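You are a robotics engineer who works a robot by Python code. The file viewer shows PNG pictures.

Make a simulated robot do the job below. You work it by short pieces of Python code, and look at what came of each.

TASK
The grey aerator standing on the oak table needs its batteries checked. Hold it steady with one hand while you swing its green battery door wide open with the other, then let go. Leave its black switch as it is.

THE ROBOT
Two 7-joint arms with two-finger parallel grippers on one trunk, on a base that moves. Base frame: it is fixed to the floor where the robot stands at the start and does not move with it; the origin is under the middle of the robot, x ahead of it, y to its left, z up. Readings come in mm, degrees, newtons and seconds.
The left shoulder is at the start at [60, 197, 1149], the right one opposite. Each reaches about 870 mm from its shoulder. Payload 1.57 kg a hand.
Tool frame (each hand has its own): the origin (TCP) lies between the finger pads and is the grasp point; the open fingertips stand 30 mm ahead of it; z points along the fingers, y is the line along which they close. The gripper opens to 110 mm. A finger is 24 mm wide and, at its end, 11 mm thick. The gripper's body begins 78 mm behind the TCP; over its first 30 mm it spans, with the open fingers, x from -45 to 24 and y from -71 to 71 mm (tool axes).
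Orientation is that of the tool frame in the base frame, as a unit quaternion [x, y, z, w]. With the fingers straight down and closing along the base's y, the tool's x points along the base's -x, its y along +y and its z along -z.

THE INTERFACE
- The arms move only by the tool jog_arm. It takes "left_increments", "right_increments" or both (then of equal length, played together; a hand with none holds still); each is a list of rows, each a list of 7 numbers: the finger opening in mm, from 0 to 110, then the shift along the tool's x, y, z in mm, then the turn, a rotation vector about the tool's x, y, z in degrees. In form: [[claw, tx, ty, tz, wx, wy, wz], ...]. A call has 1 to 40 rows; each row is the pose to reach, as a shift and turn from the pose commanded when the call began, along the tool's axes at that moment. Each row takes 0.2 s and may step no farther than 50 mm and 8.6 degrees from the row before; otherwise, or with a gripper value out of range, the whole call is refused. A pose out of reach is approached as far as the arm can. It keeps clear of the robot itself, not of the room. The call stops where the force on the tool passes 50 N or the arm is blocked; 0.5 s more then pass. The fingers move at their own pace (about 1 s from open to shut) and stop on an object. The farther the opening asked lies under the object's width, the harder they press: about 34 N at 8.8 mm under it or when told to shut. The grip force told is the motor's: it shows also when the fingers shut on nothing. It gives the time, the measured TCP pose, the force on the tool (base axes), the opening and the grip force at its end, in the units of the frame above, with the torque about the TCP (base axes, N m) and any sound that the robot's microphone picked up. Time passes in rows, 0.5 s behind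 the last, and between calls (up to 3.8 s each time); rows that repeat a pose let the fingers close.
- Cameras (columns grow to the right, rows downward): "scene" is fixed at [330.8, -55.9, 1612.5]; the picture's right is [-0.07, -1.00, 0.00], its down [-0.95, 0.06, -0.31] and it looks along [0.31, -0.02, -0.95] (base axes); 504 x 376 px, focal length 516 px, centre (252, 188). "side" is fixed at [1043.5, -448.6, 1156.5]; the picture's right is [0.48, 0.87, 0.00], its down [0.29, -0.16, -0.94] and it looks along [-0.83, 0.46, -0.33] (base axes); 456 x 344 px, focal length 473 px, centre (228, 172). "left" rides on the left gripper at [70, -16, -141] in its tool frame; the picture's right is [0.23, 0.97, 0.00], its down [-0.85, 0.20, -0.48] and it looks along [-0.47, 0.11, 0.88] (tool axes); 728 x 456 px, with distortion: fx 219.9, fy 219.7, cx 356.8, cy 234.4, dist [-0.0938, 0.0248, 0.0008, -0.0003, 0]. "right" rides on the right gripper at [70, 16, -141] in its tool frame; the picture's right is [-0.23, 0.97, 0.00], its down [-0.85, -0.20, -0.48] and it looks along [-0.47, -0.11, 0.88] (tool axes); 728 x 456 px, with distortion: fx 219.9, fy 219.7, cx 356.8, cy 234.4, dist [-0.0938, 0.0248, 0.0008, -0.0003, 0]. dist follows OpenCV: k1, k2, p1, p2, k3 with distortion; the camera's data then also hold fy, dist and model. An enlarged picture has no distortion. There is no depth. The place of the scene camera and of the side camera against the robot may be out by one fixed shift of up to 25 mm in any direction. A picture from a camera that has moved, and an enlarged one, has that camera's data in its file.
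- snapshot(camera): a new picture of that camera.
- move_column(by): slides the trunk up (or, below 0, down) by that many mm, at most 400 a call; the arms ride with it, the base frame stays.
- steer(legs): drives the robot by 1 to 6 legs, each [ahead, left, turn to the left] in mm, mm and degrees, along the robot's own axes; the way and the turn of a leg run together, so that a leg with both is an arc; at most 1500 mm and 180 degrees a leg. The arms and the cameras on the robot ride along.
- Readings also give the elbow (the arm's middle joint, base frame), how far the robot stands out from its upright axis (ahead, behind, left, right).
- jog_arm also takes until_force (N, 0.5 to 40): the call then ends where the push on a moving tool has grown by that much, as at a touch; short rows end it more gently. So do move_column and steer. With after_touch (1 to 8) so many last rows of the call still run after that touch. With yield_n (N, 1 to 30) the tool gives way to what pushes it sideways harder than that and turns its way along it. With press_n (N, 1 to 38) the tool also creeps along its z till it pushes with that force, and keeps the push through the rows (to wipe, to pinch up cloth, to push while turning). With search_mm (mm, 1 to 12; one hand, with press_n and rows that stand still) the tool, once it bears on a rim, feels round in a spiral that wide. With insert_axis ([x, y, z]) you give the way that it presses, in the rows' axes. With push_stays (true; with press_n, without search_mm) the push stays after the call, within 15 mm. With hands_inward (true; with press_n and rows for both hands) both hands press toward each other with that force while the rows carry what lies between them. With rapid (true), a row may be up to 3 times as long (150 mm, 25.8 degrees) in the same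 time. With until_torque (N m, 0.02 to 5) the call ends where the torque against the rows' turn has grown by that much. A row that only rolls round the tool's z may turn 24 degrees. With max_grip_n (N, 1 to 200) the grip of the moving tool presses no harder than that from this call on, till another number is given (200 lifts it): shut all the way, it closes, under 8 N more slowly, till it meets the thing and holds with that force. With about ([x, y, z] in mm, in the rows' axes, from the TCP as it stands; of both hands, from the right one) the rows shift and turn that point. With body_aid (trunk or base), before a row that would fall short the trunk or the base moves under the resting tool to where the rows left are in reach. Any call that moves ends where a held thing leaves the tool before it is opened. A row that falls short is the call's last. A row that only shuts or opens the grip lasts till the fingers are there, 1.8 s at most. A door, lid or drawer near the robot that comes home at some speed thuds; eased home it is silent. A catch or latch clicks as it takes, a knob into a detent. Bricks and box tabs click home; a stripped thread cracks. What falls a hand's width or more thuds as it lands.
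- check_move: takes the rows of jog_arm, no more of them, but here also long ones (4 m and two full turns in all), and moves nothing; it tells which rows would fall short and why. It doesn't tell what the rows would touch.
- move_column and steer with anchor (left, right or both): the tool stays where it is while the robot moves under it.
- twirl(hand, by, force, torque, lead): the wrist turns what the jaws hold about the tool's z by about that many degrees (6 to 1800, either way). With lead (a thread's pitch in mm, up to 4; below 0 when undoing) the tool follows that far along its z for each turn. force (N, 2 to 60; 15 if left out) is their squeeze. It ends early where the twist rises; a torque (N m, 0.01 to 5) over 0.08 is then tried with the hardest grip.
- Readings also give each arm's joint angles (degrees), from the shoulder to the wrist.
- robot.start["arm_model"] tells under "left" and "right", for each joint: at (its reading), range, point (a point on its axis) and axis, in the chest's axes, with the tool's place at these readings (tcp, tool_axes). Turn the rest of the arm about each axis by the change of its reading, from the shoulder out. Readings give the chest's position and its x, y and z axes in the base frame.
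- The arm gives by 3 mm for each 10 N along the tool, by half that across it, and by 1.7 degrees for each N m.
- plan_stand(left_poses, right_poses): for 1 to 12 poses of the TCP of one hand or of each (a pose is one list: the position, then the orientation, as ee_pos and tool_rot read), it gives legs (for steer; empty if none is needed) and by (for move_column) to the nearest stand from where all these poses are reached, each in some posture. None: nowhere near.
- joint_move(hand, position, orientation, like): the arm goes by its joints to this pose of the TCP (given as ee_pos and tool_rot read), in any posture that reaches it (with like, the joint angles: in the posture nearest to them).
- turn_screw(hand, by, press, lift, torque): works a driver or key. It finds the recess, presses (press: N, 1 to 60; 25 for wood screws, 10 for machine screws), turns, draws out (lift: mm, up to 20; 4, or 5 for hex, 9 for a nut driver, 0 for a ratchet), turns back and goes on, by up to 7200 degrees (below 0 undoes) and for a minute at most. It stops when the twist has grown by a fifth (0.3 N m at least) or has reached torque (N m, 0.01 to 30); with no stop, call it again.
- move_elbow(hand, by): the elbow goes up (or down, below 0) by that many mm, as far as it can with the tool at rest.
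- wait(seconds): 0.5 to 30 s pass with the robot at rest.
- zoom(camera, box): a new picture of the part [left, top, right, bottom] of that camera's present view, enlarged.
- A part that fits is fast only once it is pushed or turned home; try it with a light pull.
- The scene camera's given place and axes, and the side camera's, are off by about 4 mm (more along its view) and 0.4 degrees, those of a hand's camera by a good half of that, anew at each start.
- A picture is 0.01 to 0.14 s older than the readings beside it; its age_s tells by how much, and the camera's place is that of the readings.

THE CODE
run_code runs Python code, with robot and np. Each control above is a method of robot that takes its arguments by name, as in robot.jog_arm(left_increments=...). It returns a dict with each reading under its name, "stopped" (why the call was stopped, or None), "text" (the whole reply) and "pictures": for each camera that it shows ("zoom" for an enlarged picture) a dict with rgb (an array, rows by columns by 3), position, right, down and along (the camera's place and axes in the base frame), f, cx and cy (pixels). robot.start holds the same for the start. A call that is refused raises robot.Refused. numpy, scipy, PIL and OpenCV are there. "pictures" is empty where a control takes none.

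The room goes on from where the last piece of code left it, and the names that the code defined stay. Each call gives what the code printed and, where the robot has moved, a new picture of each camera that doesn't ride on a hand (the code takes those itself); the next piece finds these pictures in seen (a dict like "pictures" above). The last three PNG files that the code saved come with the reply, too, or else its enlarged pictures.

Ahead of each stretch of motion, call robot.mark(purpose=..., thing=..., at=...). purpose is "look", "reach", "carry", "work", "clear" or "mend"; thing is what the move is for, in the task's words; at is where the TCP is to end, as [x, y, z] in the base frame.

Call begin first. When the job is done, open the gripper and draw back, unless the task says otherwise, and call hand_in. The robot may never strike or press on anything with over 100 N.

Request:
begin()

```text
The code runs in /workdir/runs/start0.
time: 0.0
left_ee_pos: [529.2, 65.2, 1111.8]
left_tool_rot: [0.001, 1.0, 0.0, 0.0]
left_wrist_force: [0.2, -0.5, 0.2]
left_ft_torque: [-0.01, -0.03, 0.0]
left_width: 109.9
left_grip_force: 0.0
left_joint angles: [-13.9, 28.0, 2.5, 77.8, -1.2, 74.1, 16.5]
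left_elbow: [233.4, 154.1, 1404.9]
right_ee_pos: [341.3, -292.8, 1038.6]
right_tool_rot: [-0.001, 1.0, 0.0, 0.0]
right_wrist_force: [-0.7, 0.0, 0.7]
right_ft_torque: [0.01, 0.02, 0.0]
right_width: 109.9
right_grip_force: 0.0
right_joint angles: [16.0, 0.7, -2.8, 130.5, 0.1, 48.7, -18.9]
right_elbow: [98.5, -210.8, 1457.4]
trunk travel left (down, up): [-644.0, 346.0]
robot x, y, heading: [3.9, -0.7, 0.0]
stands out: [575.0, 289.0, 278.0, 364.0]
chest position: [1.9, -0.6, 1148.3]
chest axes: [[1.0, 0.0, -0.0019], [0.0, 1.0, 0.0007], [0.0019, -0.0007, 1.0]]
at 0 s; pictures: scene, side
```

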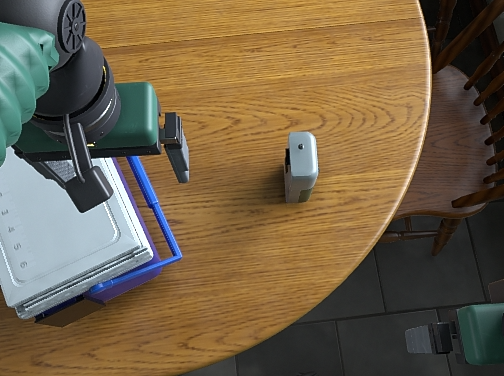

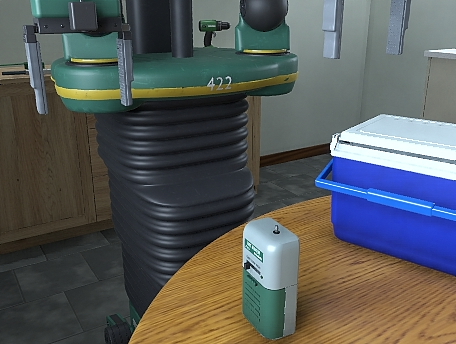

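```python
from PIL import Image
def save(p,name):
    Image.fromarray(p['rgb']).save(name)
print(robot.start.keys())
print(robot.start['arm_model'])
z1=robot.zoom(camera='scene',box=[260,120,350,215])['pictures']['zoom'];save(z1,'a.png')
z2=robot.zoom(camera='side',box=[205,205,340,344])['pictures']['zoom'];save(z2,'b.png')
for z in (z1,z2): print({k:v for k,v in z.items() if k!='rgb'},z['rgb'].shape)
```

```text
dict_keys(['stopped', 'text', 'time', 'left_ee_pos', 'left_tool_rot', 'left_wrist_force', 'left_ft_torque', 'left_width', 'left_grip_force', 'left_joint angles', 'left_elbow', 'right_ee_pos', 'right_tool_rot', 'right_wrist_force', 'right_ft_torque', 'right_width', 'right_grip_force', 'right_joint angles', 'right_elbow', 'trunk travel left (down, up)', 'robot x, y, heading', 'stands out', 'chest position', 'chest axes', 'pictures', 'arm_model'])
{'left': {'at': [-13.91, 28.05, 2.5, 77.83, -1.24, 74.09, 16.46], 'range': [[-129.0, 129.0], [-18.0, 155.0], [-147.0, 147.0], [2.0, 147.0], [-164.0, 164.0], [-115.0, 115.0], [-172.0, 172.0]], 'point': [[58.0, 198.0, -99.1], [57.8, 198.0, 0.9], [100.2, 187.6, 83.3], [229.1, 154.1, 258.8], [329.9, 125.1, 266.1], [524.1, 67.7, 209.0], [524.3, 67.7, 139.0]], 'axis': [[-0.0019, 0.0007, 1.0], [0.2404, 0.9707, -0.0003], [-0.4547, 0.1124, -0.8835], [0.2776, 0.9605, -0.0207], [-0.9231, 0.2726, 0.2712], [0.2833, 0.959, 0.0001], [-0.0029, 0.0007, 1.0]], 'slides': [False, False, False, False, False, False, False], 'tcp': [524.8, 67.6, -34.0], 'tool_axes': [[-1.0, -0.0001, -0.0029], [-0.0001, 1.0, -0.0007], [0.0029, -0.0007, -1.0]]}, 'right': {'at': [16.05, 0.74, -2.77, 130.48, 0.08, 48.73, -18.87], 'range': [[-129.0, 129.0], [-18.0, 155.0], [-147.0, 147.0], [2.0, 147.0], [-164.0, 164.0], [-115.0, 115.0], [-172.0, 172.0]], 'point': [[58.0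, -196.4, -98.8], [57.8, -196.4, 1.2], [58.8, -196.6, 94.4], [94.7, -208.7, 311.4], [187.4, -240.3, 273.1], [337.4, -291.5, 134.8], [337.6, -291.6, 64.8]], 'axis': [[0.0019, -0.0007, -1.0], [0.2764, 0.961, -0.0002], [0.0106, -0.0029, 0.9999], [0.3225, 0.9466, -0.0007], [0.7131, -0.2435, -0.6575], [0.3234, 0.9463, 0.0003], [0.0028, -0.0006, -1.0]], 'slides': [False, False, False, False, False, False, False], 'tcp': [338.1, -291.7, -108.2], 'tool_axes': [[-1.0, 0.0, -0.0028], [0.0, 1.0, -0.0006], [0.0028, -0.0006, -1.0]]}}
{'position': array([ 330.8,  -55.9, 1612.5]), 'right': array([-0.0664, -0.9978,  0.    ]), 'down': array([-0.9484,  0.0631, -0.3106]), 'along': array([ 0.3099, -0.0206, -0.9505]), 'f': 2044.4, 'cx': 42.2, 'cy': 269.1, 'age_s': 0.089} (376, 504, 3)
{'position': array([1043.5, -448.6, 1156.5]), 'right': array([0.485 , 0.8745, 0.    ]), 'down': array([ 0.2896, -0.1606, -0.9436]), 'along': array([-0.8252,  0.4577, -0.3311]), 'f': 1169.5, 'cx': 117.9, 'cy': -81.7, 'age_s': 0.084} (344, 456, 3)
at 0 s; pictures: a.png, b.png
```

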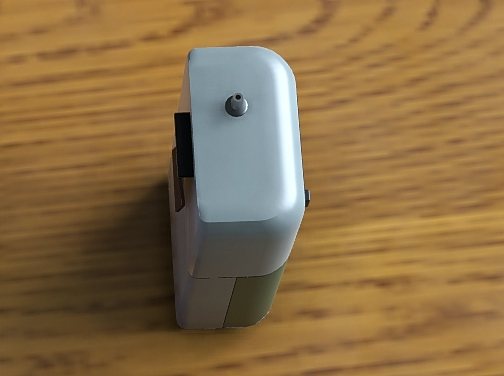

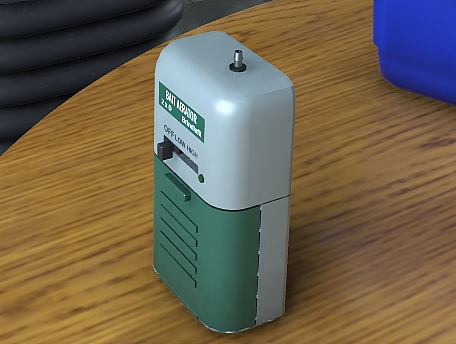

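```python
def up(p,name,s=2):
    im=Image.fromarray(p['rgb']); im.resize((int(im.width*s),int(im.height*s)),Image.LANCZOS).save(name)
z3=robot.zoom(camera='side',box=[232,280,312,344])['pictures']['zoom'];up(z3,'a.png')
z4=robot.zoom(camera='side',box=[232,240,312,300])['pictures']['zoom'];up(z4,'b.png')
r=robot.snapshot(camera='right')['pictures']['right']; l=robot.snapshot(camera='left')['pictures']['left']
Image.fromarray(np.vstack([l['rgb'],r['rgb']])).save('c.png')
for z in (z3,z4,l,r): print({k:v for k,v in z.items() if k!='rgb'},z['rgb'].shape)
```

```text
{'position': array([1043.5, -448.6, 1156.5]), 'right': array([0.485 , 0.8745, 0.    ]), 'down': array([ 0.2896, -0.1606, -0.9436]), 'along': array([-0.8252,  0.4577, -0.3311]), 'f': 2540.0, 'cx': -8.5, 'cy': -580.5, 'age_s': 0.084} (344, 456, 3)
{'position': array([1043.5, -448.6, 1156.5]), 'right': array([0.485 , 0.8745, 0.    ]), 'down': array([ 0.2896, -0.1606, -0.9436]), 'along': array([-0.8252,  0.4577, -0.3311]), 'f': 2693.6, 'cx': -22.8, 'cy': -386.6, 'age_s': 0.084} (344, 456, 3)
{'position': array([ 460.1,   49.4, 1254.2]), 'right': array([-0.2275,  0.9738,  0.0015]), 'down': array([0.8559, 0.1992, 0.4773]), 'along': array([ 0.4645,  0.1098, -0.8787]), 'f': 219.9, 'cx': 356.8, 'cy': 234.4, 'fy': 219.7, 'dist': array([-0.0938,  0.0248,  0.0008, -0.0003,  0.    ]), 'model': 'radial', 'age_s': 0.031} (456, 728, 3)
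{'position': array([ 272.3, -276.7, 1177.6]), 'right': array([ 2.271e-01,  9.738e-01, -1.000e-04]), 'down': array([ 0.8554, -0.1994,  0.478 ]), 'along': array([ 0.4654, -0.1087, -0.8783]), 'f': 219.9, 'cx': 356.8, 'cy': 234.4, 'fy': 219.7, 'dist': array([-0.0938,  0.0248,  0.0008, -0.0003,  0.    ]), 'model': 'radial', 'age_s': 0.051} (456, 728, 3)
at 0 s; pictures: a.png, b.png, c.png
```

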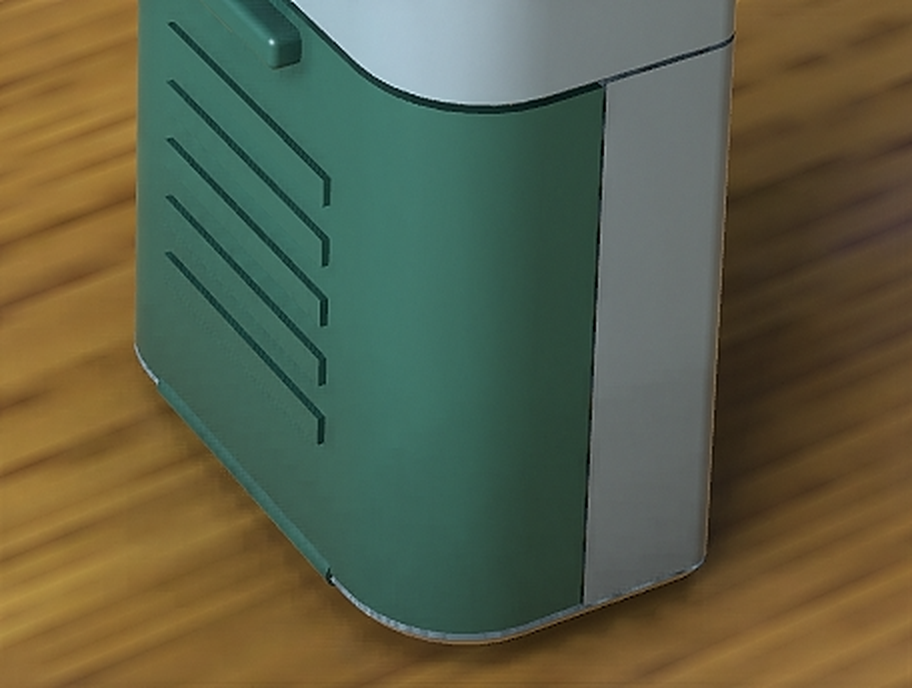

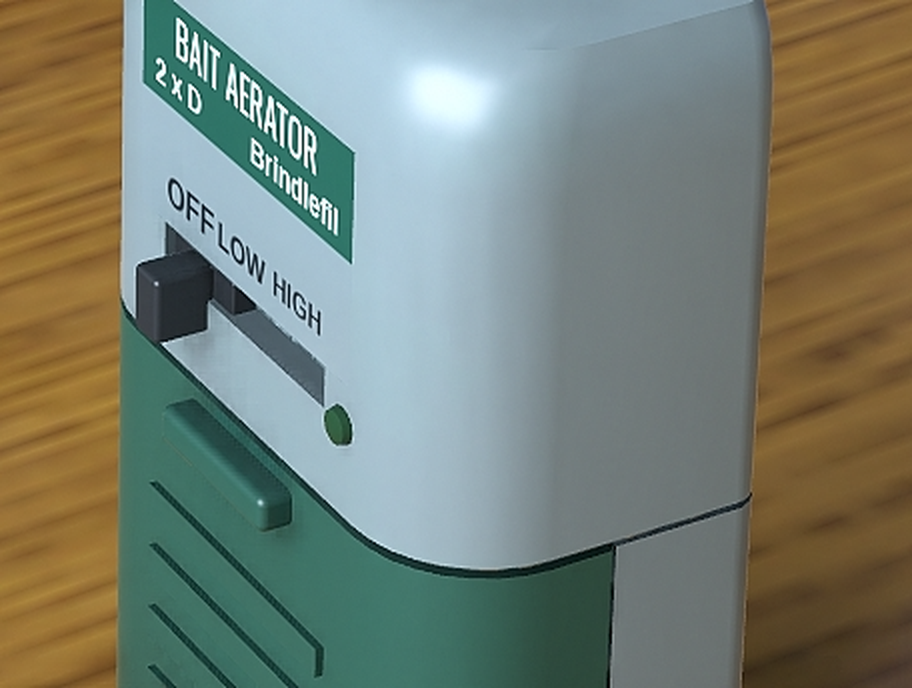

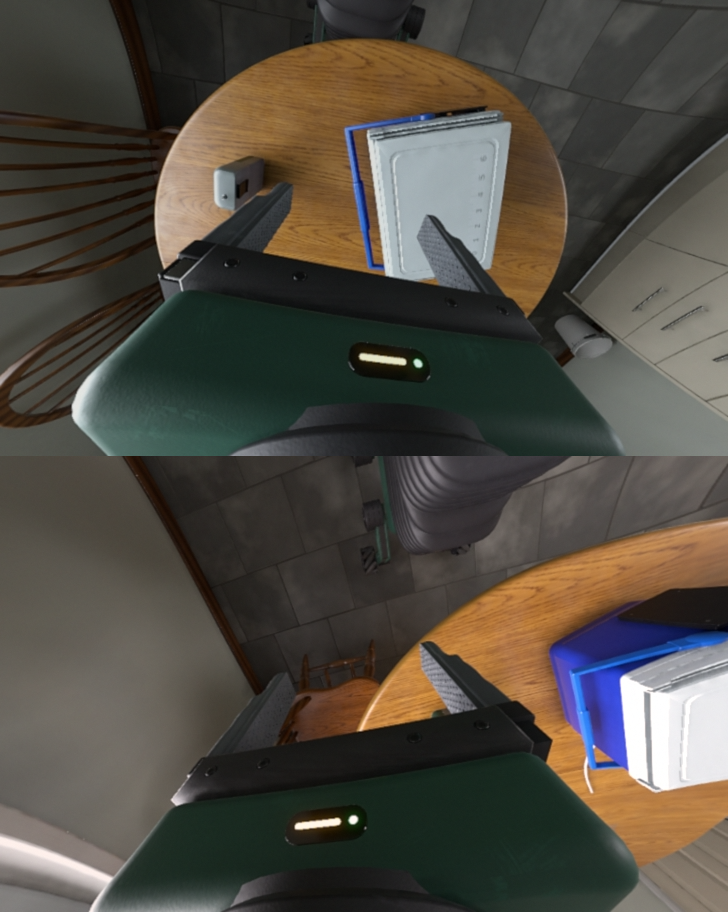

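```python
zl=robot.zoom(camera='left',box=[195,140,295,225])['pictures']['zoom'];up(zl,'a.png',1.5)
zs=robot.zoom(camera='scene',box=[260,125,345,210])['pictures']['zoom'];up(zs,'b.png',2.5)
up(z2,'c.png',2.5)
for z in (zl,zs): print({k:v for k,v in z.items() if k!='rgb'},z['rgb'].shape)
```

```text
{'position': array([ 460.1,   49.4, 1254.2]), 'right': array([-0.2275,  0.9738,  0.0015]), 'down': array([0.8559, 0.1992, 0.4773]), 'along': array([ 0.4645,  0.1098, -0.8787]), 'f': 1092.0, 'cx': 945.9, 'cy': 500.3, 'age_s': 0.031} (453, 728, 3)
{'position': array([ 330.8,  -55.9, 1612.5]), 'right': array([-0.0664, -0.9978,  0.    ]), 'down': array([-0.9484,  0.0631, -0.3106]), 'along': array([ 0.3099, -0.0206, -0.9505]), 'f': 2284.9, 'cx': 28.6, 'cy': 278.7, 'age_s': 0.089} (376, 504, 3)
at 0 s; pictures: a.png, b.png, c.png
```

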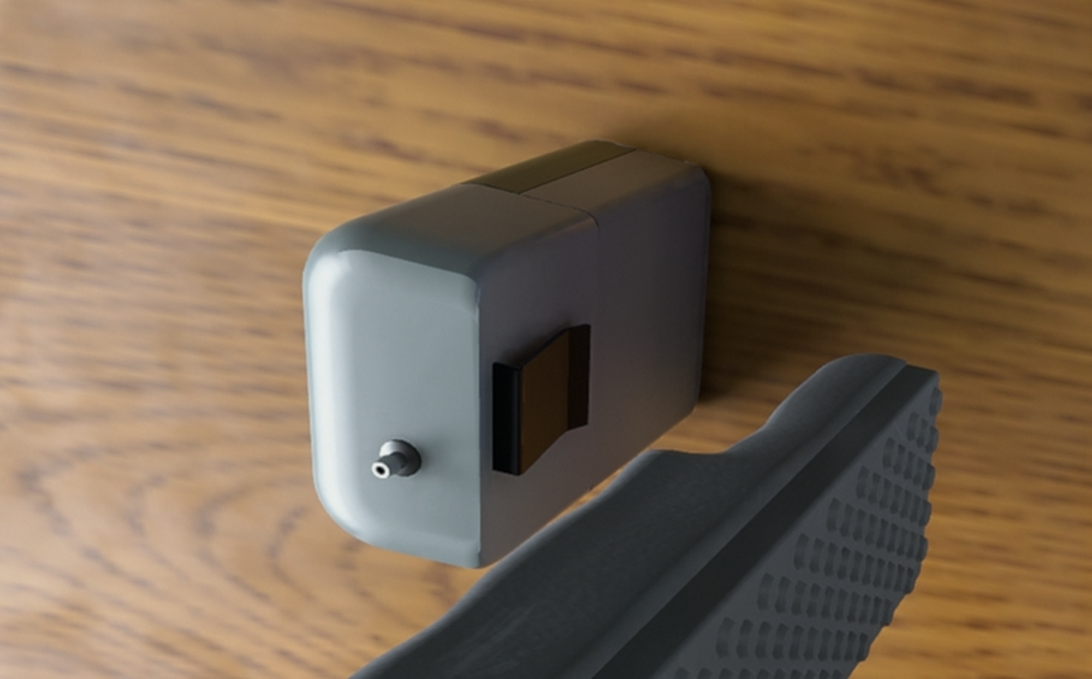

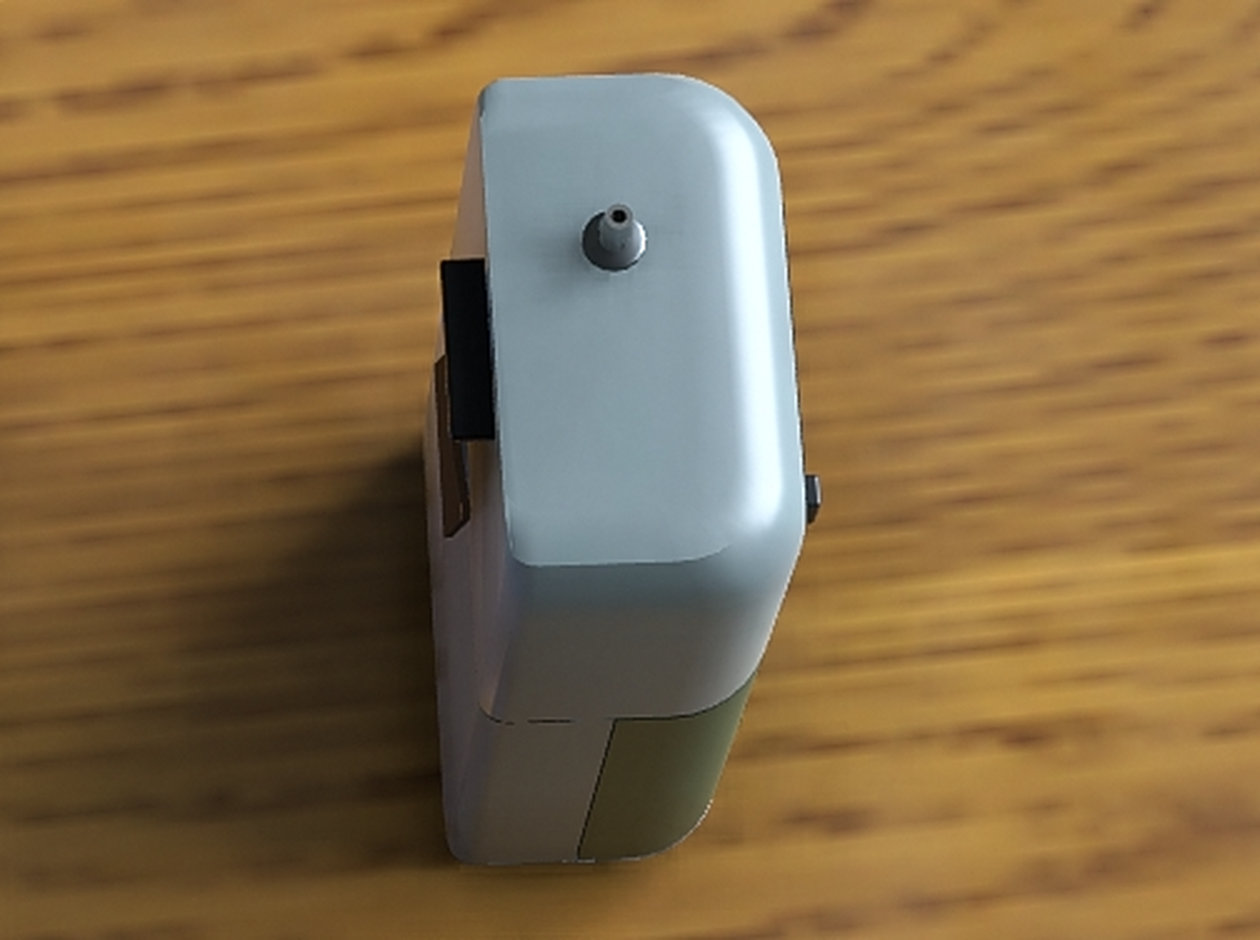

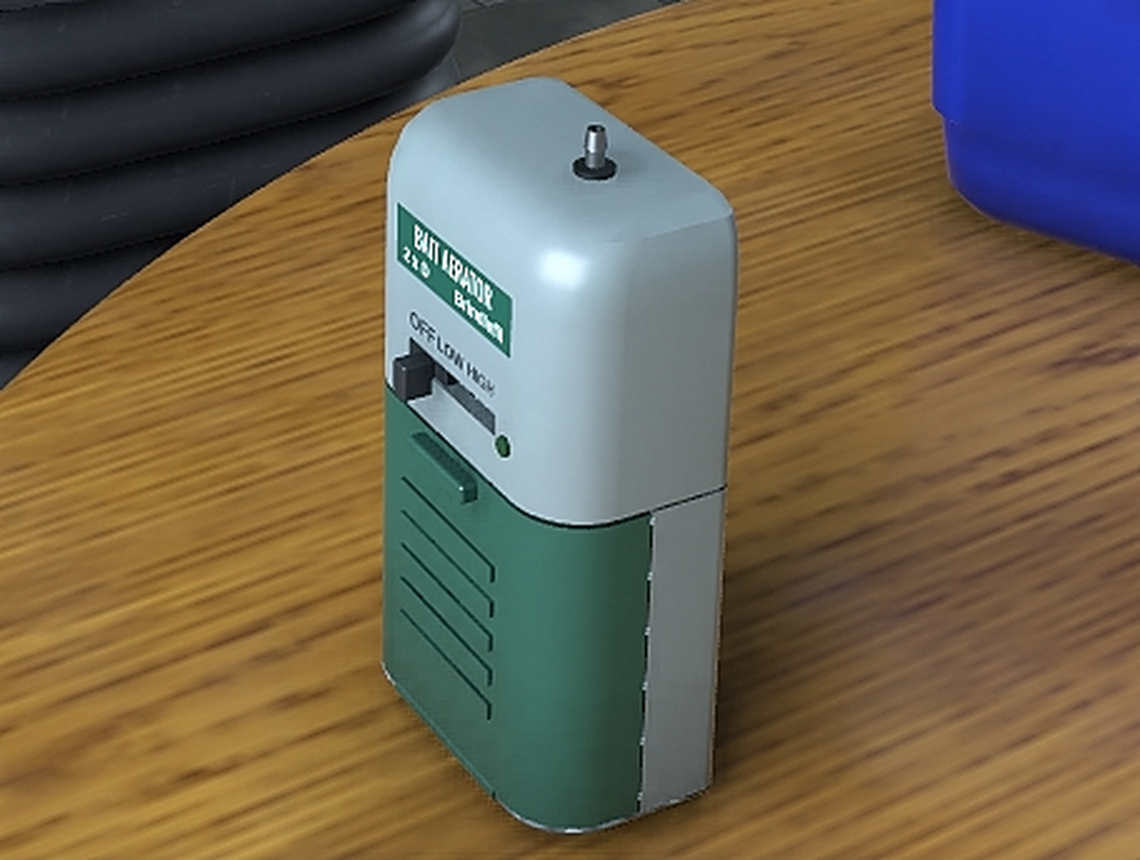

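```python
np.set_printoptions(precision=1,suppress=True)
def ray(p,u,v,s=1):
    u=(u+0.5)/s-0.5; v=(v+0.5)/s-0.5
    d=np.array(p['along'])+np.array(p['right'])*(u-p['cx'])/p['f']+np.array(p['down'])*(v-p['cy'])/p.get('fy',p['f'])
    return np.array(p['position'],float),d/np.linalg.norm(d)
def tri(*rs):
    A=np.zeros((3,3));b=np.zeros(3)
    for o,d in rs:
        M=np.eye(3)-np.outer(d,d);A+=M;b+=M@o
    x=np.linalg.solve(A,b)
    return x,[np.round(np.linalg.norm(np.cross(x-o,d)),1) for o,d in rs]
def onz(r,z):
    o,d=r;return o+d*(z-o[2])/d[2]
def onplane(r,p0,n):
    o,d=r;return o+d*np.dot(np.array(p0)-o,n)/np.dot(d,n)
def proj(p,X,s=1):
    v=np.array(X)-p['position'];w=v@p['along']
    return ((p['cx']+p['f']*(v@p['right'])/w+.5)*s-.5,(p['cy']+p['f']*(v@p['down'])/w+.5)*s-.5)
L=lambda u,v:ray(zl,u,v,1.5);S=lambda u,v:ray(zs,u,v,2.5);D=lambda u,v:ray(z2,u,v,2.5)
print('tip',tri(L(380,469),S(619,215)),tri(L(380,469),D(596,128)),tri(S(619,215),D(596,128)))
print('base',tri(L(399,459),S(614,240)),tri(L(399,459),D(594,167)),tri(S(614,240),D(594,167)))
print('T',tri(L(521,194),S(613,719)))
print('B',tri(L(636,149),S(578,859)))
print('clip',tri(L(494,362),S(494,438)),tri(L(493,471),S(485,259)))
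print('switch',tri(S(818,478),D(403,364)))
```

```text
tip (array([ 627.5, -149.1,  901.9]), [np.float64(1.6), np.float64(1.6)]) (array([ 624.8, -147.4,  908.4]), [np.float64(2.2), np.float64(2.2)]) (array([ 623. , -148.6,  908.4]), [np.float64(0.2), np.float64(0.2)])
base (array([ 627.4, -149.1,  894.2]), [np.float64(1.9), np.float64(1.9)]) (array([ 625.3, -147.8,  900.3]), [np.float64(2.3), np.float64(2.3)]) (array([ 622.9, -148.6,  899.9]), [np.float64(0.2), np.float64(0.2)])
T (array([ 579.6, -150.6,  829.7]), [np.float64(2.0), np.float64(2.0)])
B (array([ 579.7, -151.6,  758.5]), [np.float64(2.0), np.float64(2.0)])
clip (array([ 602.8, -131.3,  885.8]), [np.float64(1.8), np.float64(1.8)]) (array([ 628.9, -132.1,  886.6]), [np.float64(2.0), np.float64(2.0)])
switch (array([ 603.3, -179.7,  855.1]), [np.float64(0.1), np.float64(0.1)])
at 0 s; pictures: none, as the robot has not moved
```

```python
from PIL import ImageDraw
from scipy.spatial.transform import Rotation as R
st=robot.start
def tips(st,h):
    Rm=R.from_quat(st[h+'_tool_rot']).as_matrix();p=np.array(st[h+'_ee_pos']);w=st[h+'_width']/2
    return [p+Rm@np.array([x,s*(w+t),30]) for s in(-1,1) for x in(-12,12) for t in (0,11)]
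def over(p,pts,s=2,col='red'):
    im=Image.fromarray(p['rgb']); im=im.resize((int(im.width*s),int(im.height*s)),Image.LANCZOS);d=ImageDraw.Draw(im)
    for X in pts:
        u,v=proj(p,X,s);d.ellipse([u-2,v-2,u+2,v+2],fill=col)
    return im
T=tips(st,'left')+tips(st,'right')
f1=robot.zoom(camera='side',box=[15,40,145,130])['pictures']['zoom'];over(f1,T).save('a.png')
f2=robot.zoom(camera='side',box=[310,0,420,80])['pictures']['zoom'];over(f2,T).save('b.png')
f3=robot.zoom(camera='scene',box=[135,120,220,195])['pictures']['zoom']
f4=robot.zoom(camera='scene',box=[390,305,475,370])['pictures']['zoom']
Image.fromarray(np.vstack([np.array(over(f3,T)),np.array(over(f4,T))])).save('c.png')
```

```text
at 0 s; pictures: a.png, b.png, c.png
```

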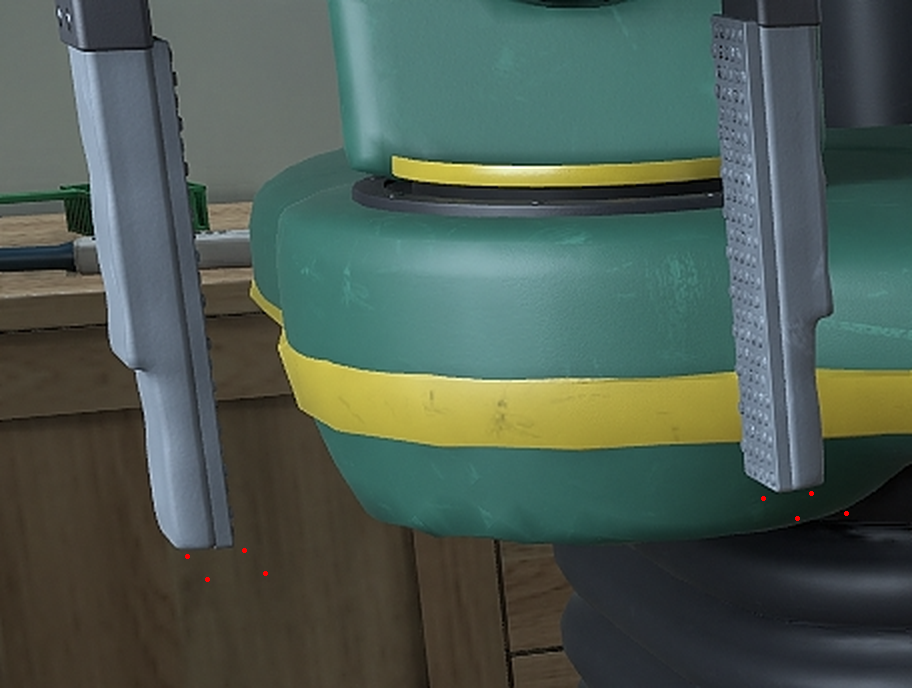

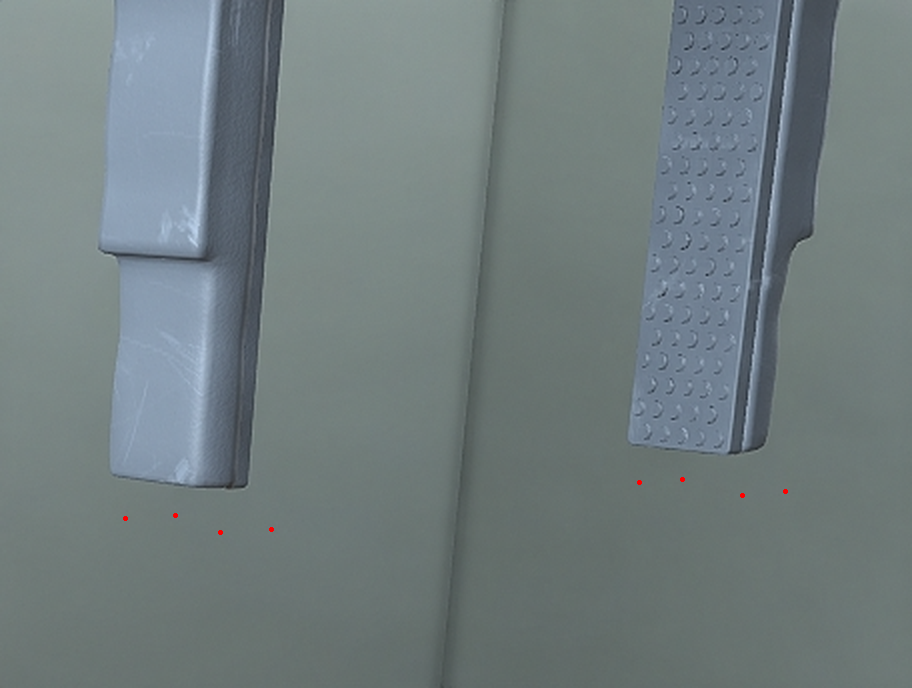

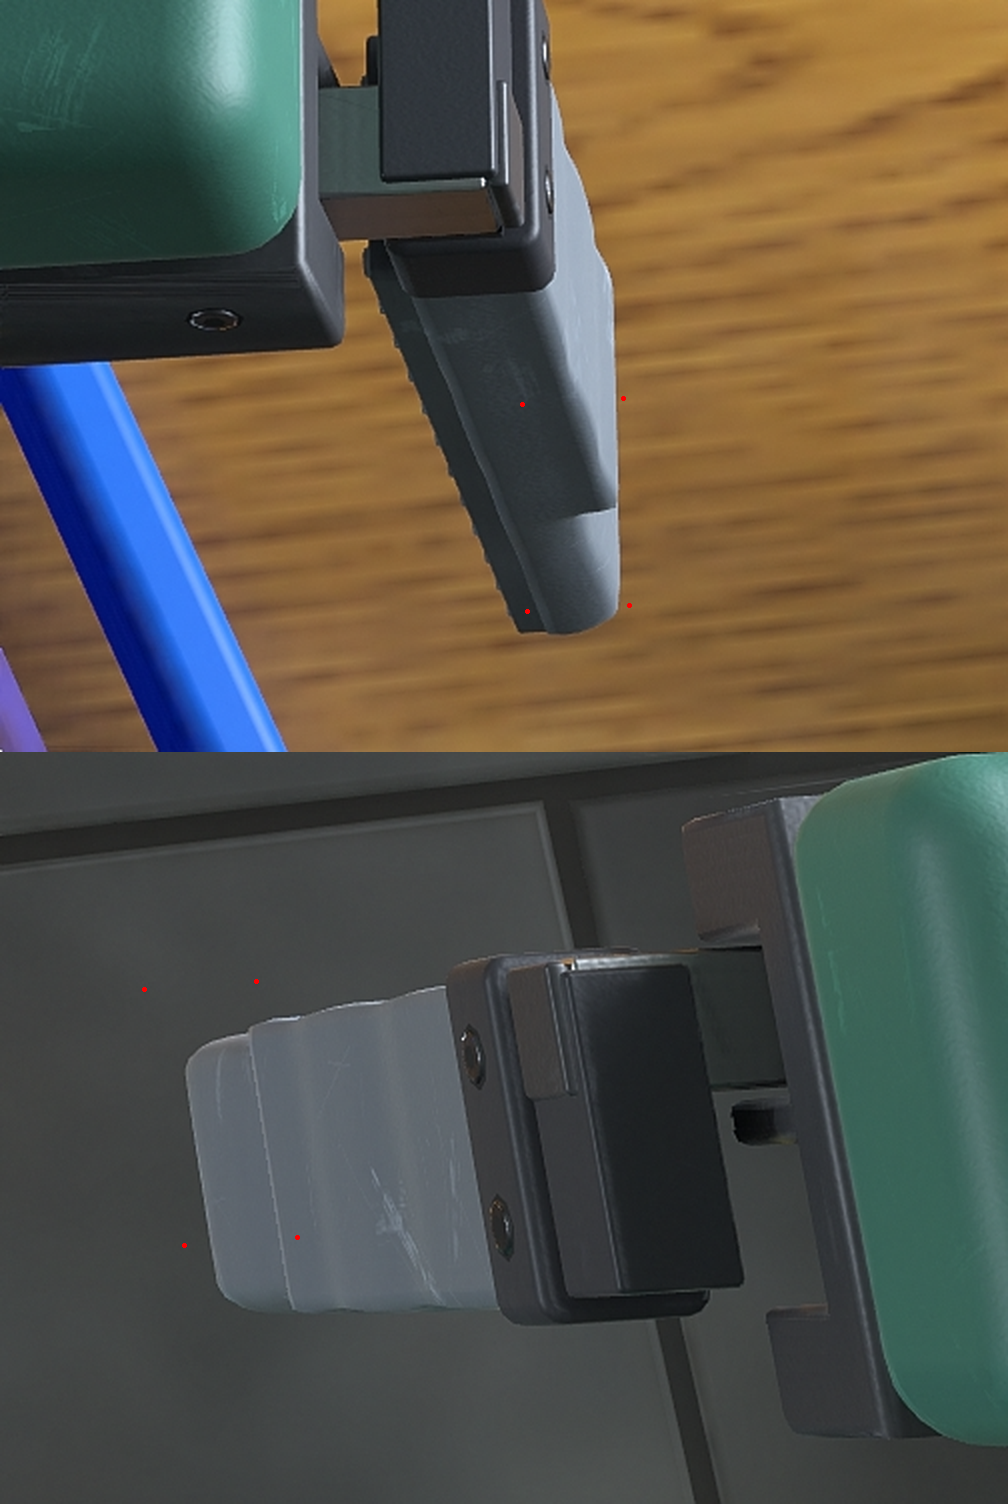

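```python
from scipy.optimize import least_squares
def tp(h,x,s,t):
    Rm=R.from_quat(st[h+'_tool_rot']).as_matrix();return np.array(st[h+'_ee_pos'])+Rm@np.array([x,s*(55+t),30])
obs=[(f1,tp('right',-12,-1,0),(233,546)),(f1,tp('right',-12,1,0),(778,492)),(f1,tp('right',12,1,0),(745,473)),
     (f2,tp('left',-12,-1,0),(247,487)),(f2,tp('left',-12,1,0),(728,454)),(f2,tp('left',12,1,0),(628,444)),
     (f3,tp('left',12,-1,0),(518,631)),(f4,tp('right',12,1,11),(222,1305-752)),(f4,tp('right',-12,1,11),(183,1045-752))]
def res(s):
    return np.concatenate([(np.array(proj(p,X-s,2))-uv)/2/p['f']*np.linalg.norm(X-p['position']) for p,X,uv in obs])
o=least_squares(res,[0,0,0]);print(o.x,o.fun);sh=o.x
def S(u,v):
    a,d=ray(zs,u,v,2.5);return a+sh,d
def D(u,v):
    a,d=ray(z2,u,v,2.5);return a+sh,d
def D3(u,v):
    a,d=ray(z3,u,v,2);return a+sh,d
def D4(u,v):
    a,d=ray(z4,u,v,2);return a+sh,d
print('tip',tri(L(380,469),S(619,215),D(596,128)))
print('base',tri(L(399,459),S(614,240),D(594,167)))
print('T',tri(L(521,194),S(613,719)))
print('B',tri(L(636,149),S(578,859)))
print('clip',tri(L(494,362),S(494,438)),tri(L(493,471),S(485,259)))
print('clipo',tri(L(519,366),S(453,438)),tri(L(518,475),S(442,260)))
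print('switch',tri(S(818,478),D(403,364)))
```

```text
[ 4.6  1.6 -6. ] [ 3.4 -1.2  0.8 -1.   0.7 -1.   0.1  0.5 -1.6  0.9 -1.9  0.7  2.   0.2
  0.4 -1.1  0.3 -1.1]
tip (array([ 628.1, -147.6,  903. ]), [np.float64(1.0), np.float64(1.0), np.float64(0.3)])
base (array([ 628.2, -147.7,  894.7]), [np.float64(1.2), np.float64(1.2), np.float64(0.3)])
T (array([ 578.7, -147.2,  837.5]), [np.float64(0.7), np.float64(0.7)])
B (array([ 578.6, -148.1,  768. ]), [np.float64(0.8), np.float64(0.8)])
clip (array([ 601.7, -128.4,  891.9]), [np.float64(0.6), np.float64(0.6)]) (array([ 627.6, -129.4,  892.2]), [np.float64(0.8), np.float64(0.8)])
clipo (array([ 601.6, -122.9,  892.1]), [np.float64(0.3), np.float64(0.3)]) (array([ 627.3, -123.6,  892.8]), [np.float64(0.5), np.float64(0.5)])
switch (array([ 607.9, -178.1,  849. ]), [np.float64(0.1), np.float64(0.1)])
at 0 s; pictures: none, as the robot has not moved
```

```python
np.set_printoptions(precision=2,suppress=True)
def ang(a,b): d=b-a;return np.degrees(np.arctan2(d[1],d[0]))
a,b=onz(S(508,530),893),onz(S(482,130),893);print('back edge',a,b,ang(a,b))
a,b=onz(L(478,300),893),onz(L(480,545),893);print('back edge L',a,b,ang(a,b))
a,b=onz(S(804,470),882),onz(S(784,205),882);print('front edge',a,b,ang(a,b))
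a,b=onz(L(303,300),891),onz(L(314,470),891);print('front edge L',a,b,ang(a,b))
for z in (760,765,770):
    a,b=onz(D3(159,386),z),onz(D3(330,584),z);print('hinge',z,a,b,ang(a,b), 'seam bottom',onz(D3(582,604),z+2),'back',onz(D3(703,570),z))
for x in (648,650.5,653):
    print(x,onplane(D3(605,83),[x,0,0],[1,0,0]),onplane(D3(582,604),[x,0,0],[1,0,0]))
a,b=onz(D4(143,83),868),onz(D4(351,264),868);print('label',a,b,ang(a,b))
a,b=onz(S(500,721),837),onz(S(680,717),837);print('seam',a,b,ang(a,b))
```

```text
back edge [ 587.55 -129.01  893.  ] [ 645.27 -130.68  893.  ] -1.6585230831479132
back edge L [ 588.63 -130.86  893.  ] [ 647.5  -132.65  893.  ] -1.7375491702759756
front edge [ 597.36 -170.87  882.  ] [ 636.14 -172.24  882.  ] -2.029572182937946
front edge L [ 598.05 -169.2   891.  ] [ 638.13 -170.19  891.  ] -1.4077553916650378
hinge 760 [ 593.32 -169.79  760.  ] [ 635.31 -171.54  760.  ] -2.3848949445203185 seam bottom [ 654.6  -149.29  762.  ] back [ 654.49 -131.75  760.  ]
hinge 765 [ 599.14 -173.34  765.  ] [ 640.59 -175.06  765.  ] -2.3848949445203247 seam bottom [ 659.66 -153.12  767.  ] back [ 659.53 -135.79  765.  ]
hinge 770 [ 604.96 -176.89  770.  ] [ 645.88 -178.59  770.  ] -2.384894944520252 seam bottom [ 664.73 -156.95  772.  ] back [ 664.58 -139.82  770.  ]
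648 [ 648.   -144.51  826.84] [ 648.   -144.3   755.49]
650.5 [ 650.5  -146.4   828.86] [ 650.5  -146.19  757.96]
653 [ 653.   -148.29  830.89] [ 653.   -148.08  760.43]
label [ 600.49 -175.26  868.  ] [ 643.85 -176.44  868.  ] -1.551244550834931
seam [ 578.81 -131.16  837.  ] [ 577.71 -156.64  837.  ] -92.4705573357388
at 0 s; pictures: none, as the robot has not moved
```

```python
yaw=np.radians(-1.9)
ex=np.array([np.cos(yaw),np.sin(yaw),0]);ey=np.array([-np.sin(yaw),np.cos(yaw),0]);ez=np.array([0,0,1.])
F0=np.array([615.,-170.8,759.])
loc=lambda X:np.array([(X-F0)@ex,(X-F0)@ey,X[2]-F0[2]])
for n,uv in dict(tab_root_top=(290,495),tab_root_bot=(290,522),tab_root_top2=(193,399),doortop=(250,437),slot1=(166,222),slot2=(325,368),slot3=(325,408),lab1=(143,83),lab2=(351,264),lab3=(354,152)).items():
    print(n,loc(onplane(D4(*uv),F0,ey)))
print('tab out',loc(onplane(D4(263,531),onplane(D4(290,522),F0,ey),ez)))
sc=st['pictures']['scene'];sd=st['pictures']['side']
def S0(u,v):
    a,d=ray(sc,u,v);return a+sh,d
def D0(u,v):
    a,d=ray(sd,u,v);return a+sh,d
for uv in [(175,375),(270,337),(340,283),(400,205),(425,140),(432,70)]: print('edge',onz(S0(*uv),759))
print('handle corner',tri(S0(180,257),D0(317,183)))
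print('lid corner',tri(S0(152,254),D0(335,136)))
print('handle',onz(S0(133,160),850),'lid',onz(S0(105,160),920))
print('bow foot',onz(S0(453,204),450),[onz(S0(503,191),z) for z in (500,550,600)])
up(robot.zoom(camera='scene',box=[340,0,504,270])['pictures']['zoom'],'a.png',2)
up(l,'b.png',2);up(r,'c.png',2)
```

```text
tab_root_top [10.38  0.   69.75]
tab_root_bot [10.51 -0.   66.45]
tab_root_top2 [-10.87  -0.    70.  ]
doortop [ 1.69 -0.   72.12]
slot1 [-17.53   0.    88.93]
slot2 [16.89  0.   88.97]
slot3 [17.1  -0.   84.22]
lab1 [-23.14  -0.   103.56]
lab2 [ 21.5    0.   103.86]
lab3 [ 21.48  -0.   117.  ]
tab out [10.69 -3.48 66.45]
edge [316.65  66.08 759.  ]
edge [363.14 -84.59 759.  ]
edge [ 439.86 -204.85  759.  ]
edge [ 564.49 -322.86  759.  ]
edge [ 681.   -385.96  759.  ]
edge [ 820.52 -423.1   759.  ]
handle corner (array([477.41,  39.14, 873.32]), [np.float64(0.4), np.float64(0.4)])
lid corner (array([472.22,  69.21, 947.82]), [np.float64(4.2), np.float64(4.2)])
handle [640.58 112.49 850.  ] lid [614.99 136.83 920.  ]
bow foot [ 642.21 -544.48  450.  ] [array([ 651.62, -641.21,  500.  ]), array([ 637.33, -614.69,  550.  ]), array([ 623.04, -588.17,  600.  ])]
at 0 s; pictures: a.png, b.png, c.png
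```

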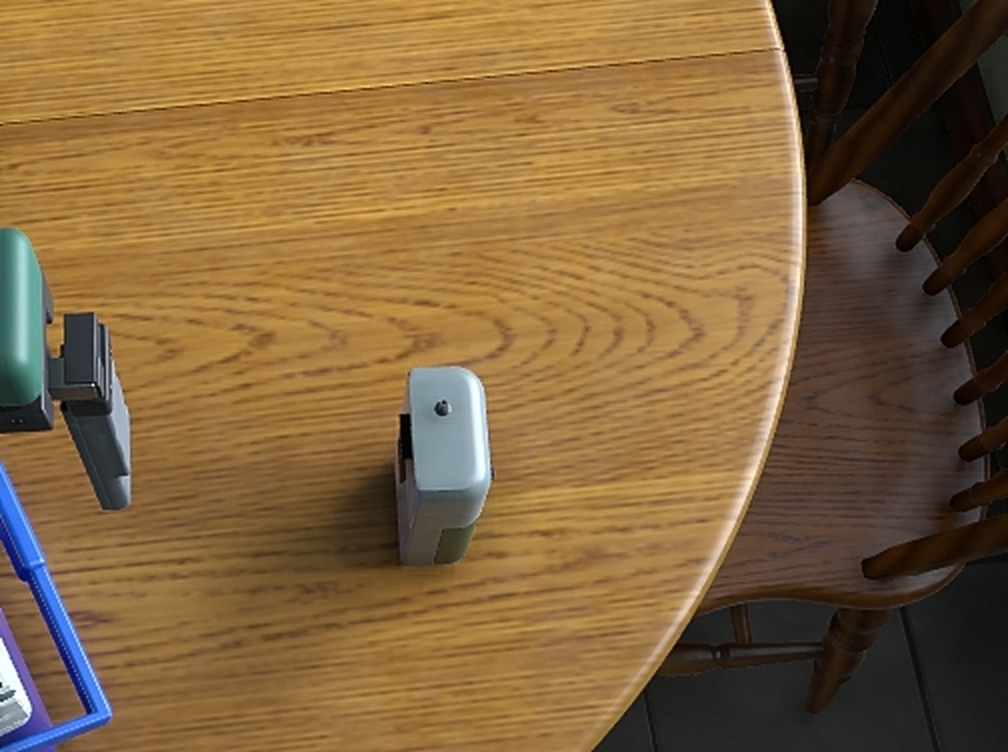

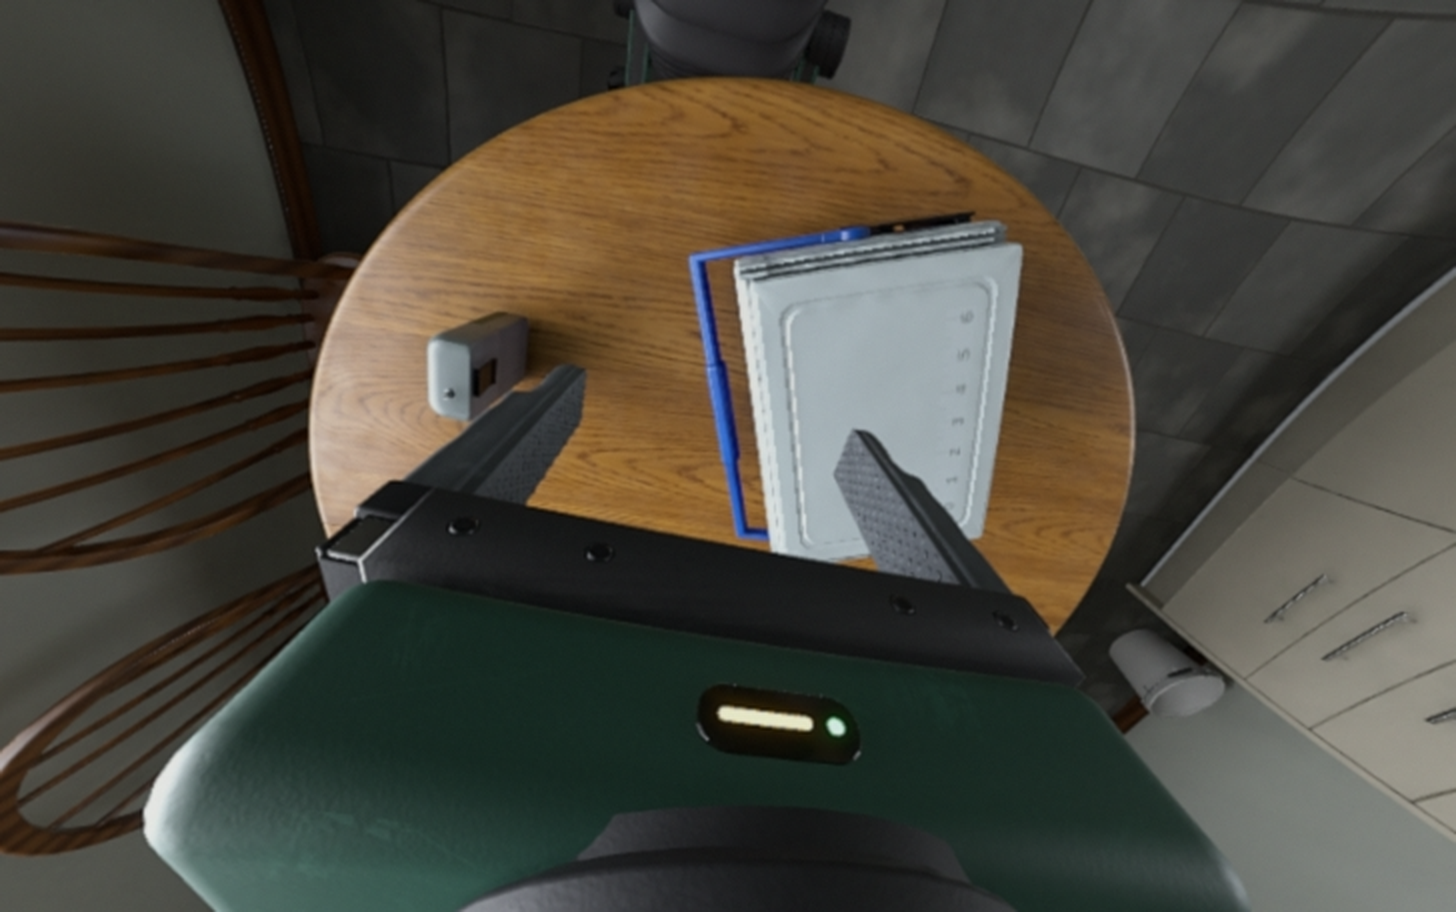

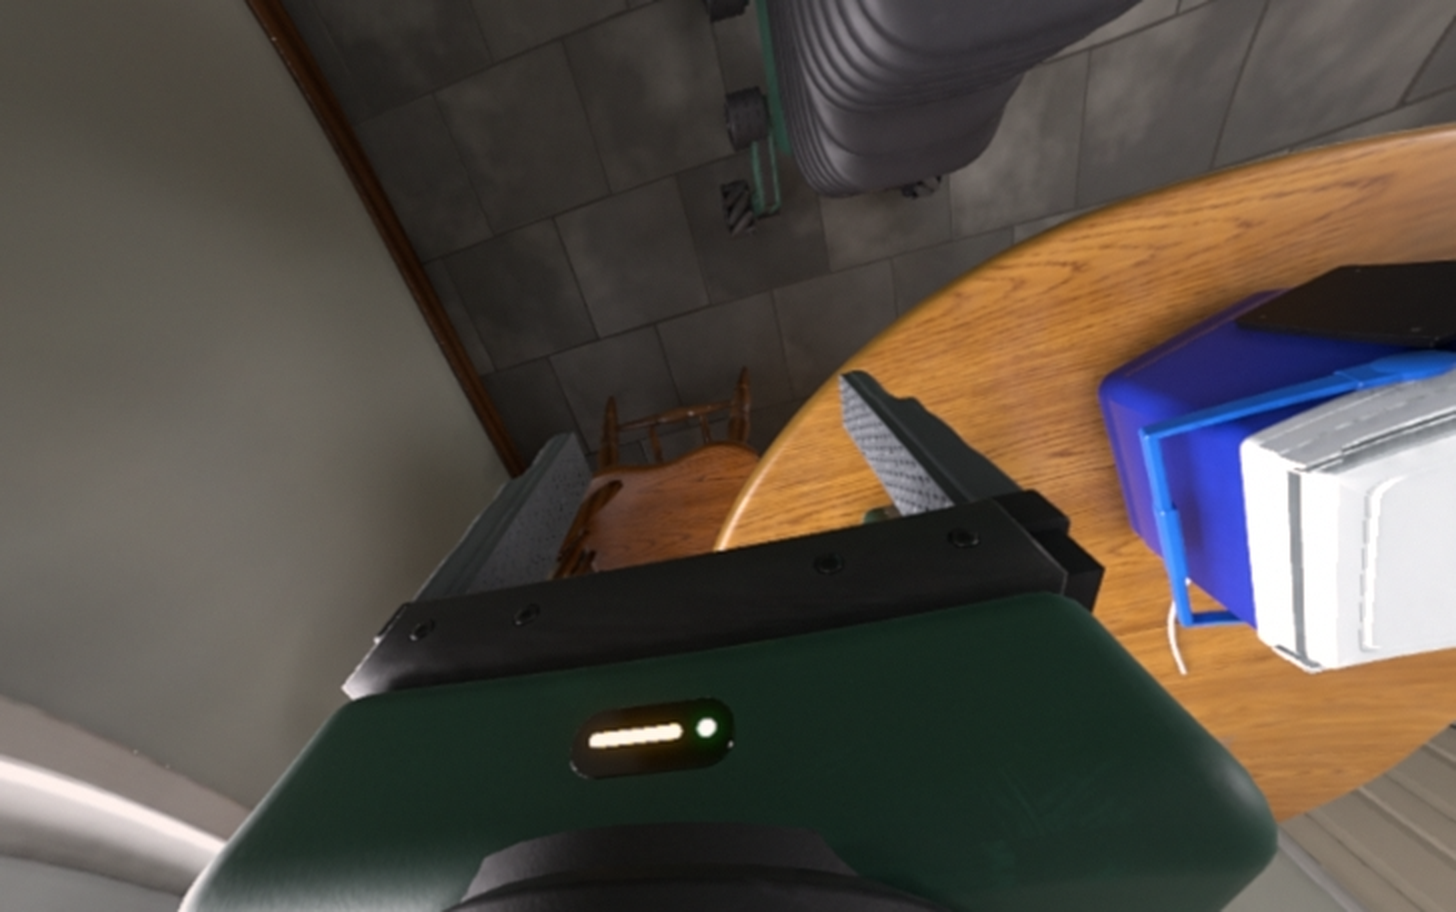

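```python
from scipy.spatial.transform import Slerp
W=lambda u,v,h:F0+u*ex+v*ey+h*ez
def ori(th):
    t=np.radians(th);z=np.sin(t)*ey-np.cos(t)*ez;y=ex;x=np.cross(y,z)
    return R.from_matrix(np.c_[x,y,z])
def row(cur,p,Rt,w):
    p0,R0=cur
    return [float(w)]+list(map(float,R0.inv().apply(p-p0)))+list(map(float,np.degrees((R0.inv()*Rt).as_rotvec())))
def meas(s,h): return np.array(s[h+'_ee_pos'],float),R.from_quat(s[h+'_tool_rot'])
cmd={h:meas(st,h) for h in('left','right')}
Lg=(W(0,35,115),ori(-35))
Lpre=(Lg[0]-Lg[1].apply([0,0,75]),Lg[1])
Hh=np.array([0.5,1.5]);P0=np.array([18.,58.]);ct=np.array([7.5,0,26.])
def door(al,th):
    a=np.radians(al);d=P0-Hh
    P=Hh+np.array([d[0]*np.cos(a)-d[1]*np.sin(a),d[0]*np.sin(a)+d[1]*np.cos(a)])
    Rt=ori(th);return W(0,*P)-Rt.apply(ct),Rt
Rg=door(0,40);Rpre=(Rg[0]-Rg[1].apply([0,0,55]),Rg[1])
print(Lg[0],Lpre[0],Rg[0],Rpre[0])
rows=[row(cmd['right'],*Rpre,100),row(cmd['right'],*Rg,100)]+[row(cmd['right'],*door(a,40+a*25/82),100) for a in(20,40,60,82)]
print(robot.check_move(right_increments=rows)['text'])
lrows=[row(cmd['left'],*Lpre,100)]+[row(cmd['left'],*Lg,100)]*5
print(robot.check_move(left_increments=lrows[:2])['text'])
print(robot.check_move(left_increments=lrows,right_increments=rows)['text'])
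pl=lambda P:list(map(float,P[0]))+list(map(float,P[1].as_quat()))
print(robot.plan_stand(left_poses=[pl(Lpre),pl(Lg)],right_poses=[pl(Rpre),pl(Rg),pl(door(82,65))])['text'])
```

```text
[ 616.16 -135.82  874.  ] [617.59 -92.82 935.44] [ 614.85 -175.26  832.1 ] [ 613.68 -210.59  874.23]
right hand would fall short: row 5, 6 (row 5: the arm is stretched; short by 10.0 mm and 3.0 degrees; the last pose is in reach with the trunk moved by -150.0 mm; with body_aid the robot looks for a place from which the rows are in reach)
every row is in reach
right hand would fall short: row 5, 6 (row 5: the arm is stretched; short by 10.0 mm and 3.0 degrees; the last pose is in reach with the trunk moved by -150.0 mm; with body_aid the robot looks for a place from which the rows are in reach)
legs: [[150.0, -150.0, 0.0]]
by: 0.0
at 0 s; pictures: scene, side
```

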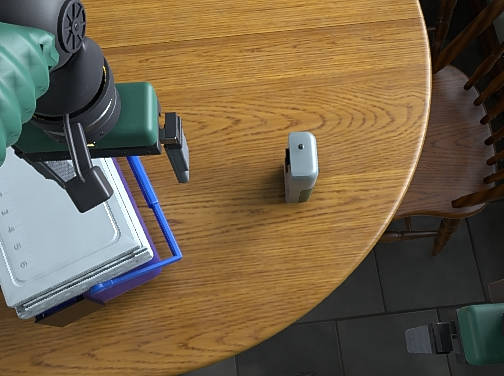

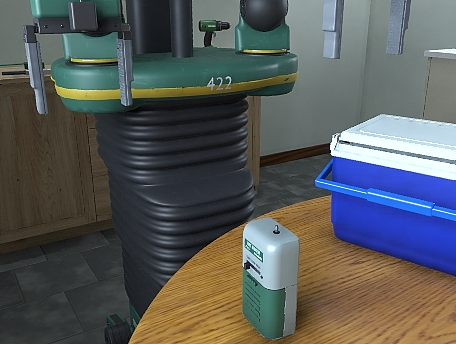

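```python
import cv2
def hray(p,u,v):
    K=np.array([[p['f'],0,p['cx']],[0,p['fy'],p['cy']],[0,0,1]])
    n=cv2.undistortPointsIter(np.array([[[u,v]]],float),K,np.array(p['dist']),None,None,(3,100,1e-9))[0,0]
    d=p['along']+p['right']*n[0]+p['down']*n[1];return np.array(p['position']),d/np.linalg.norm(d)
for y in (80,110,130): print('knee left sil',onplane(D0(254,185),[0,y,0],[0,1,0]),'column',onplane(D0(248,140),[0,y,0],[0,1,0]))
print('wheel',onz(hray(r,369,116),40),'chair legs',onz(hray(r,372,185),0),onz(hray(r,305,200),0))
print('wall',onz(hray(r,260,230),0),onz(hray(r,150,20),0))
for z in (500,600,700): print('knee',onz(hray(r,440,97),z),onz(hray(r,510,38),z))
for uv in [(425,180),(470,143),(540,105),(620,82)]: print('table',onz(hray(r,*uv),759))
```

```text
knee left sil [217.2   80.   775.17] column [188.93  80.   871.93]
knee left sil [169.9  110.   753.81] column [140.02 110.   856.08]
knee left sil [138.37 130.   739.56] column [107.41 130.   845.51]
wheel [ 276.33 -219.46   40.  ] chair legs [ 615.8 -271.8    0. ] [ 613.69 -657.42   -0.  ]
wall [ 731.19 -993.94    0.  ] [ -307.69 -1037.19     0.  ]
knee [268.51 -43.98 500.  ] [171.49 141.28 500.  ]
knee [269.07 -78.32 600.  ] [186.36  79.6  600.  ]
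knee [ 269.63 -112.67  700.  ] [201.24  17.91 700.  ]
table [ 407.18 -172.66  759.  ]
table [355.65 -83.87 759.  ]
table [315.69  41.57 759.  ]
table [309.98 168.01 759.  ]
at 0 s; pictures: none, as the robot has not moved
```

```python
robot.mark(purpose='reach',thing='grey aerator',at=[float(x) for x in Lg[0]])
s=robot.steer(legs=[[50,-120,0]]);print(s['text'])
cmd={h:meas(s,h) for h in('left','right')}
rows=[row(cmd['right'],*Rpre,100),row(cmd['right'],*Rg,100)]+[row(cmd['right'],*door(a,40+a*28/82),100) for a in(20,40,60,82)]
lrows=[row(cmd['left'],*Lpre,100)]+[row(cmd['left'],*Lg,100)]*5
print(robot.check_move(left_increments=lrows,right_increments=rows)['text'])
for k,p in s['pictures'].items(): print(k,{a:b for a,b in p.items() if a!='rgb'})
```

```text
time: 1.9
left_ee_pos: [578.7, -56.7, 1112.0]
left_tool_rot: [-0.001, 1.0, 0.001, 0.0]
left_wrist_force: [0.1, -0.2, -0.5]
left_ft_torque: [-0.03, 0.01, 0.01]
left_width: 109.9
left_grip_force: 0.1
left_joint angles: [-13.9, 28.0, 2.5, 77.8, -1.3, 74.2, 16.5]
left_elbow: [281.6, 32.7, 1408.2]
right_ee_pos: [390.6, -416.8, 1036.7]
right_tool_rot: [0.0, 1.0, 0.001, -0.001]
right_wrist_force: [0.7, 0.5, 0.3]
right_ft_torque: [0.01, 0.03, 0.01]
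right_width: 109.9
right_grip_force: 0.1
right_joint angles: [16.1, 0.8, -2.8, 130.4, 0.2, 48.8, -19.0]
right_elbow: [144.9, -333.0, 1457.6]
trunk travel left (down, up): [-644.0, 346.0]
robot x, y, heading: [49.1, -121.7, -0.3]
stands out: [574.0, 326.0, 306.0, 366.0]
chest position: [51.5, -124.0, 1148.7]
chest axes: [[1.0, -0.0001, -0.0016], [0.0001, 1.0, 0.0016], [0.0016, -0.0016, 1.0]]
every row is in reach
at 2 s; pictures: scene, side
```

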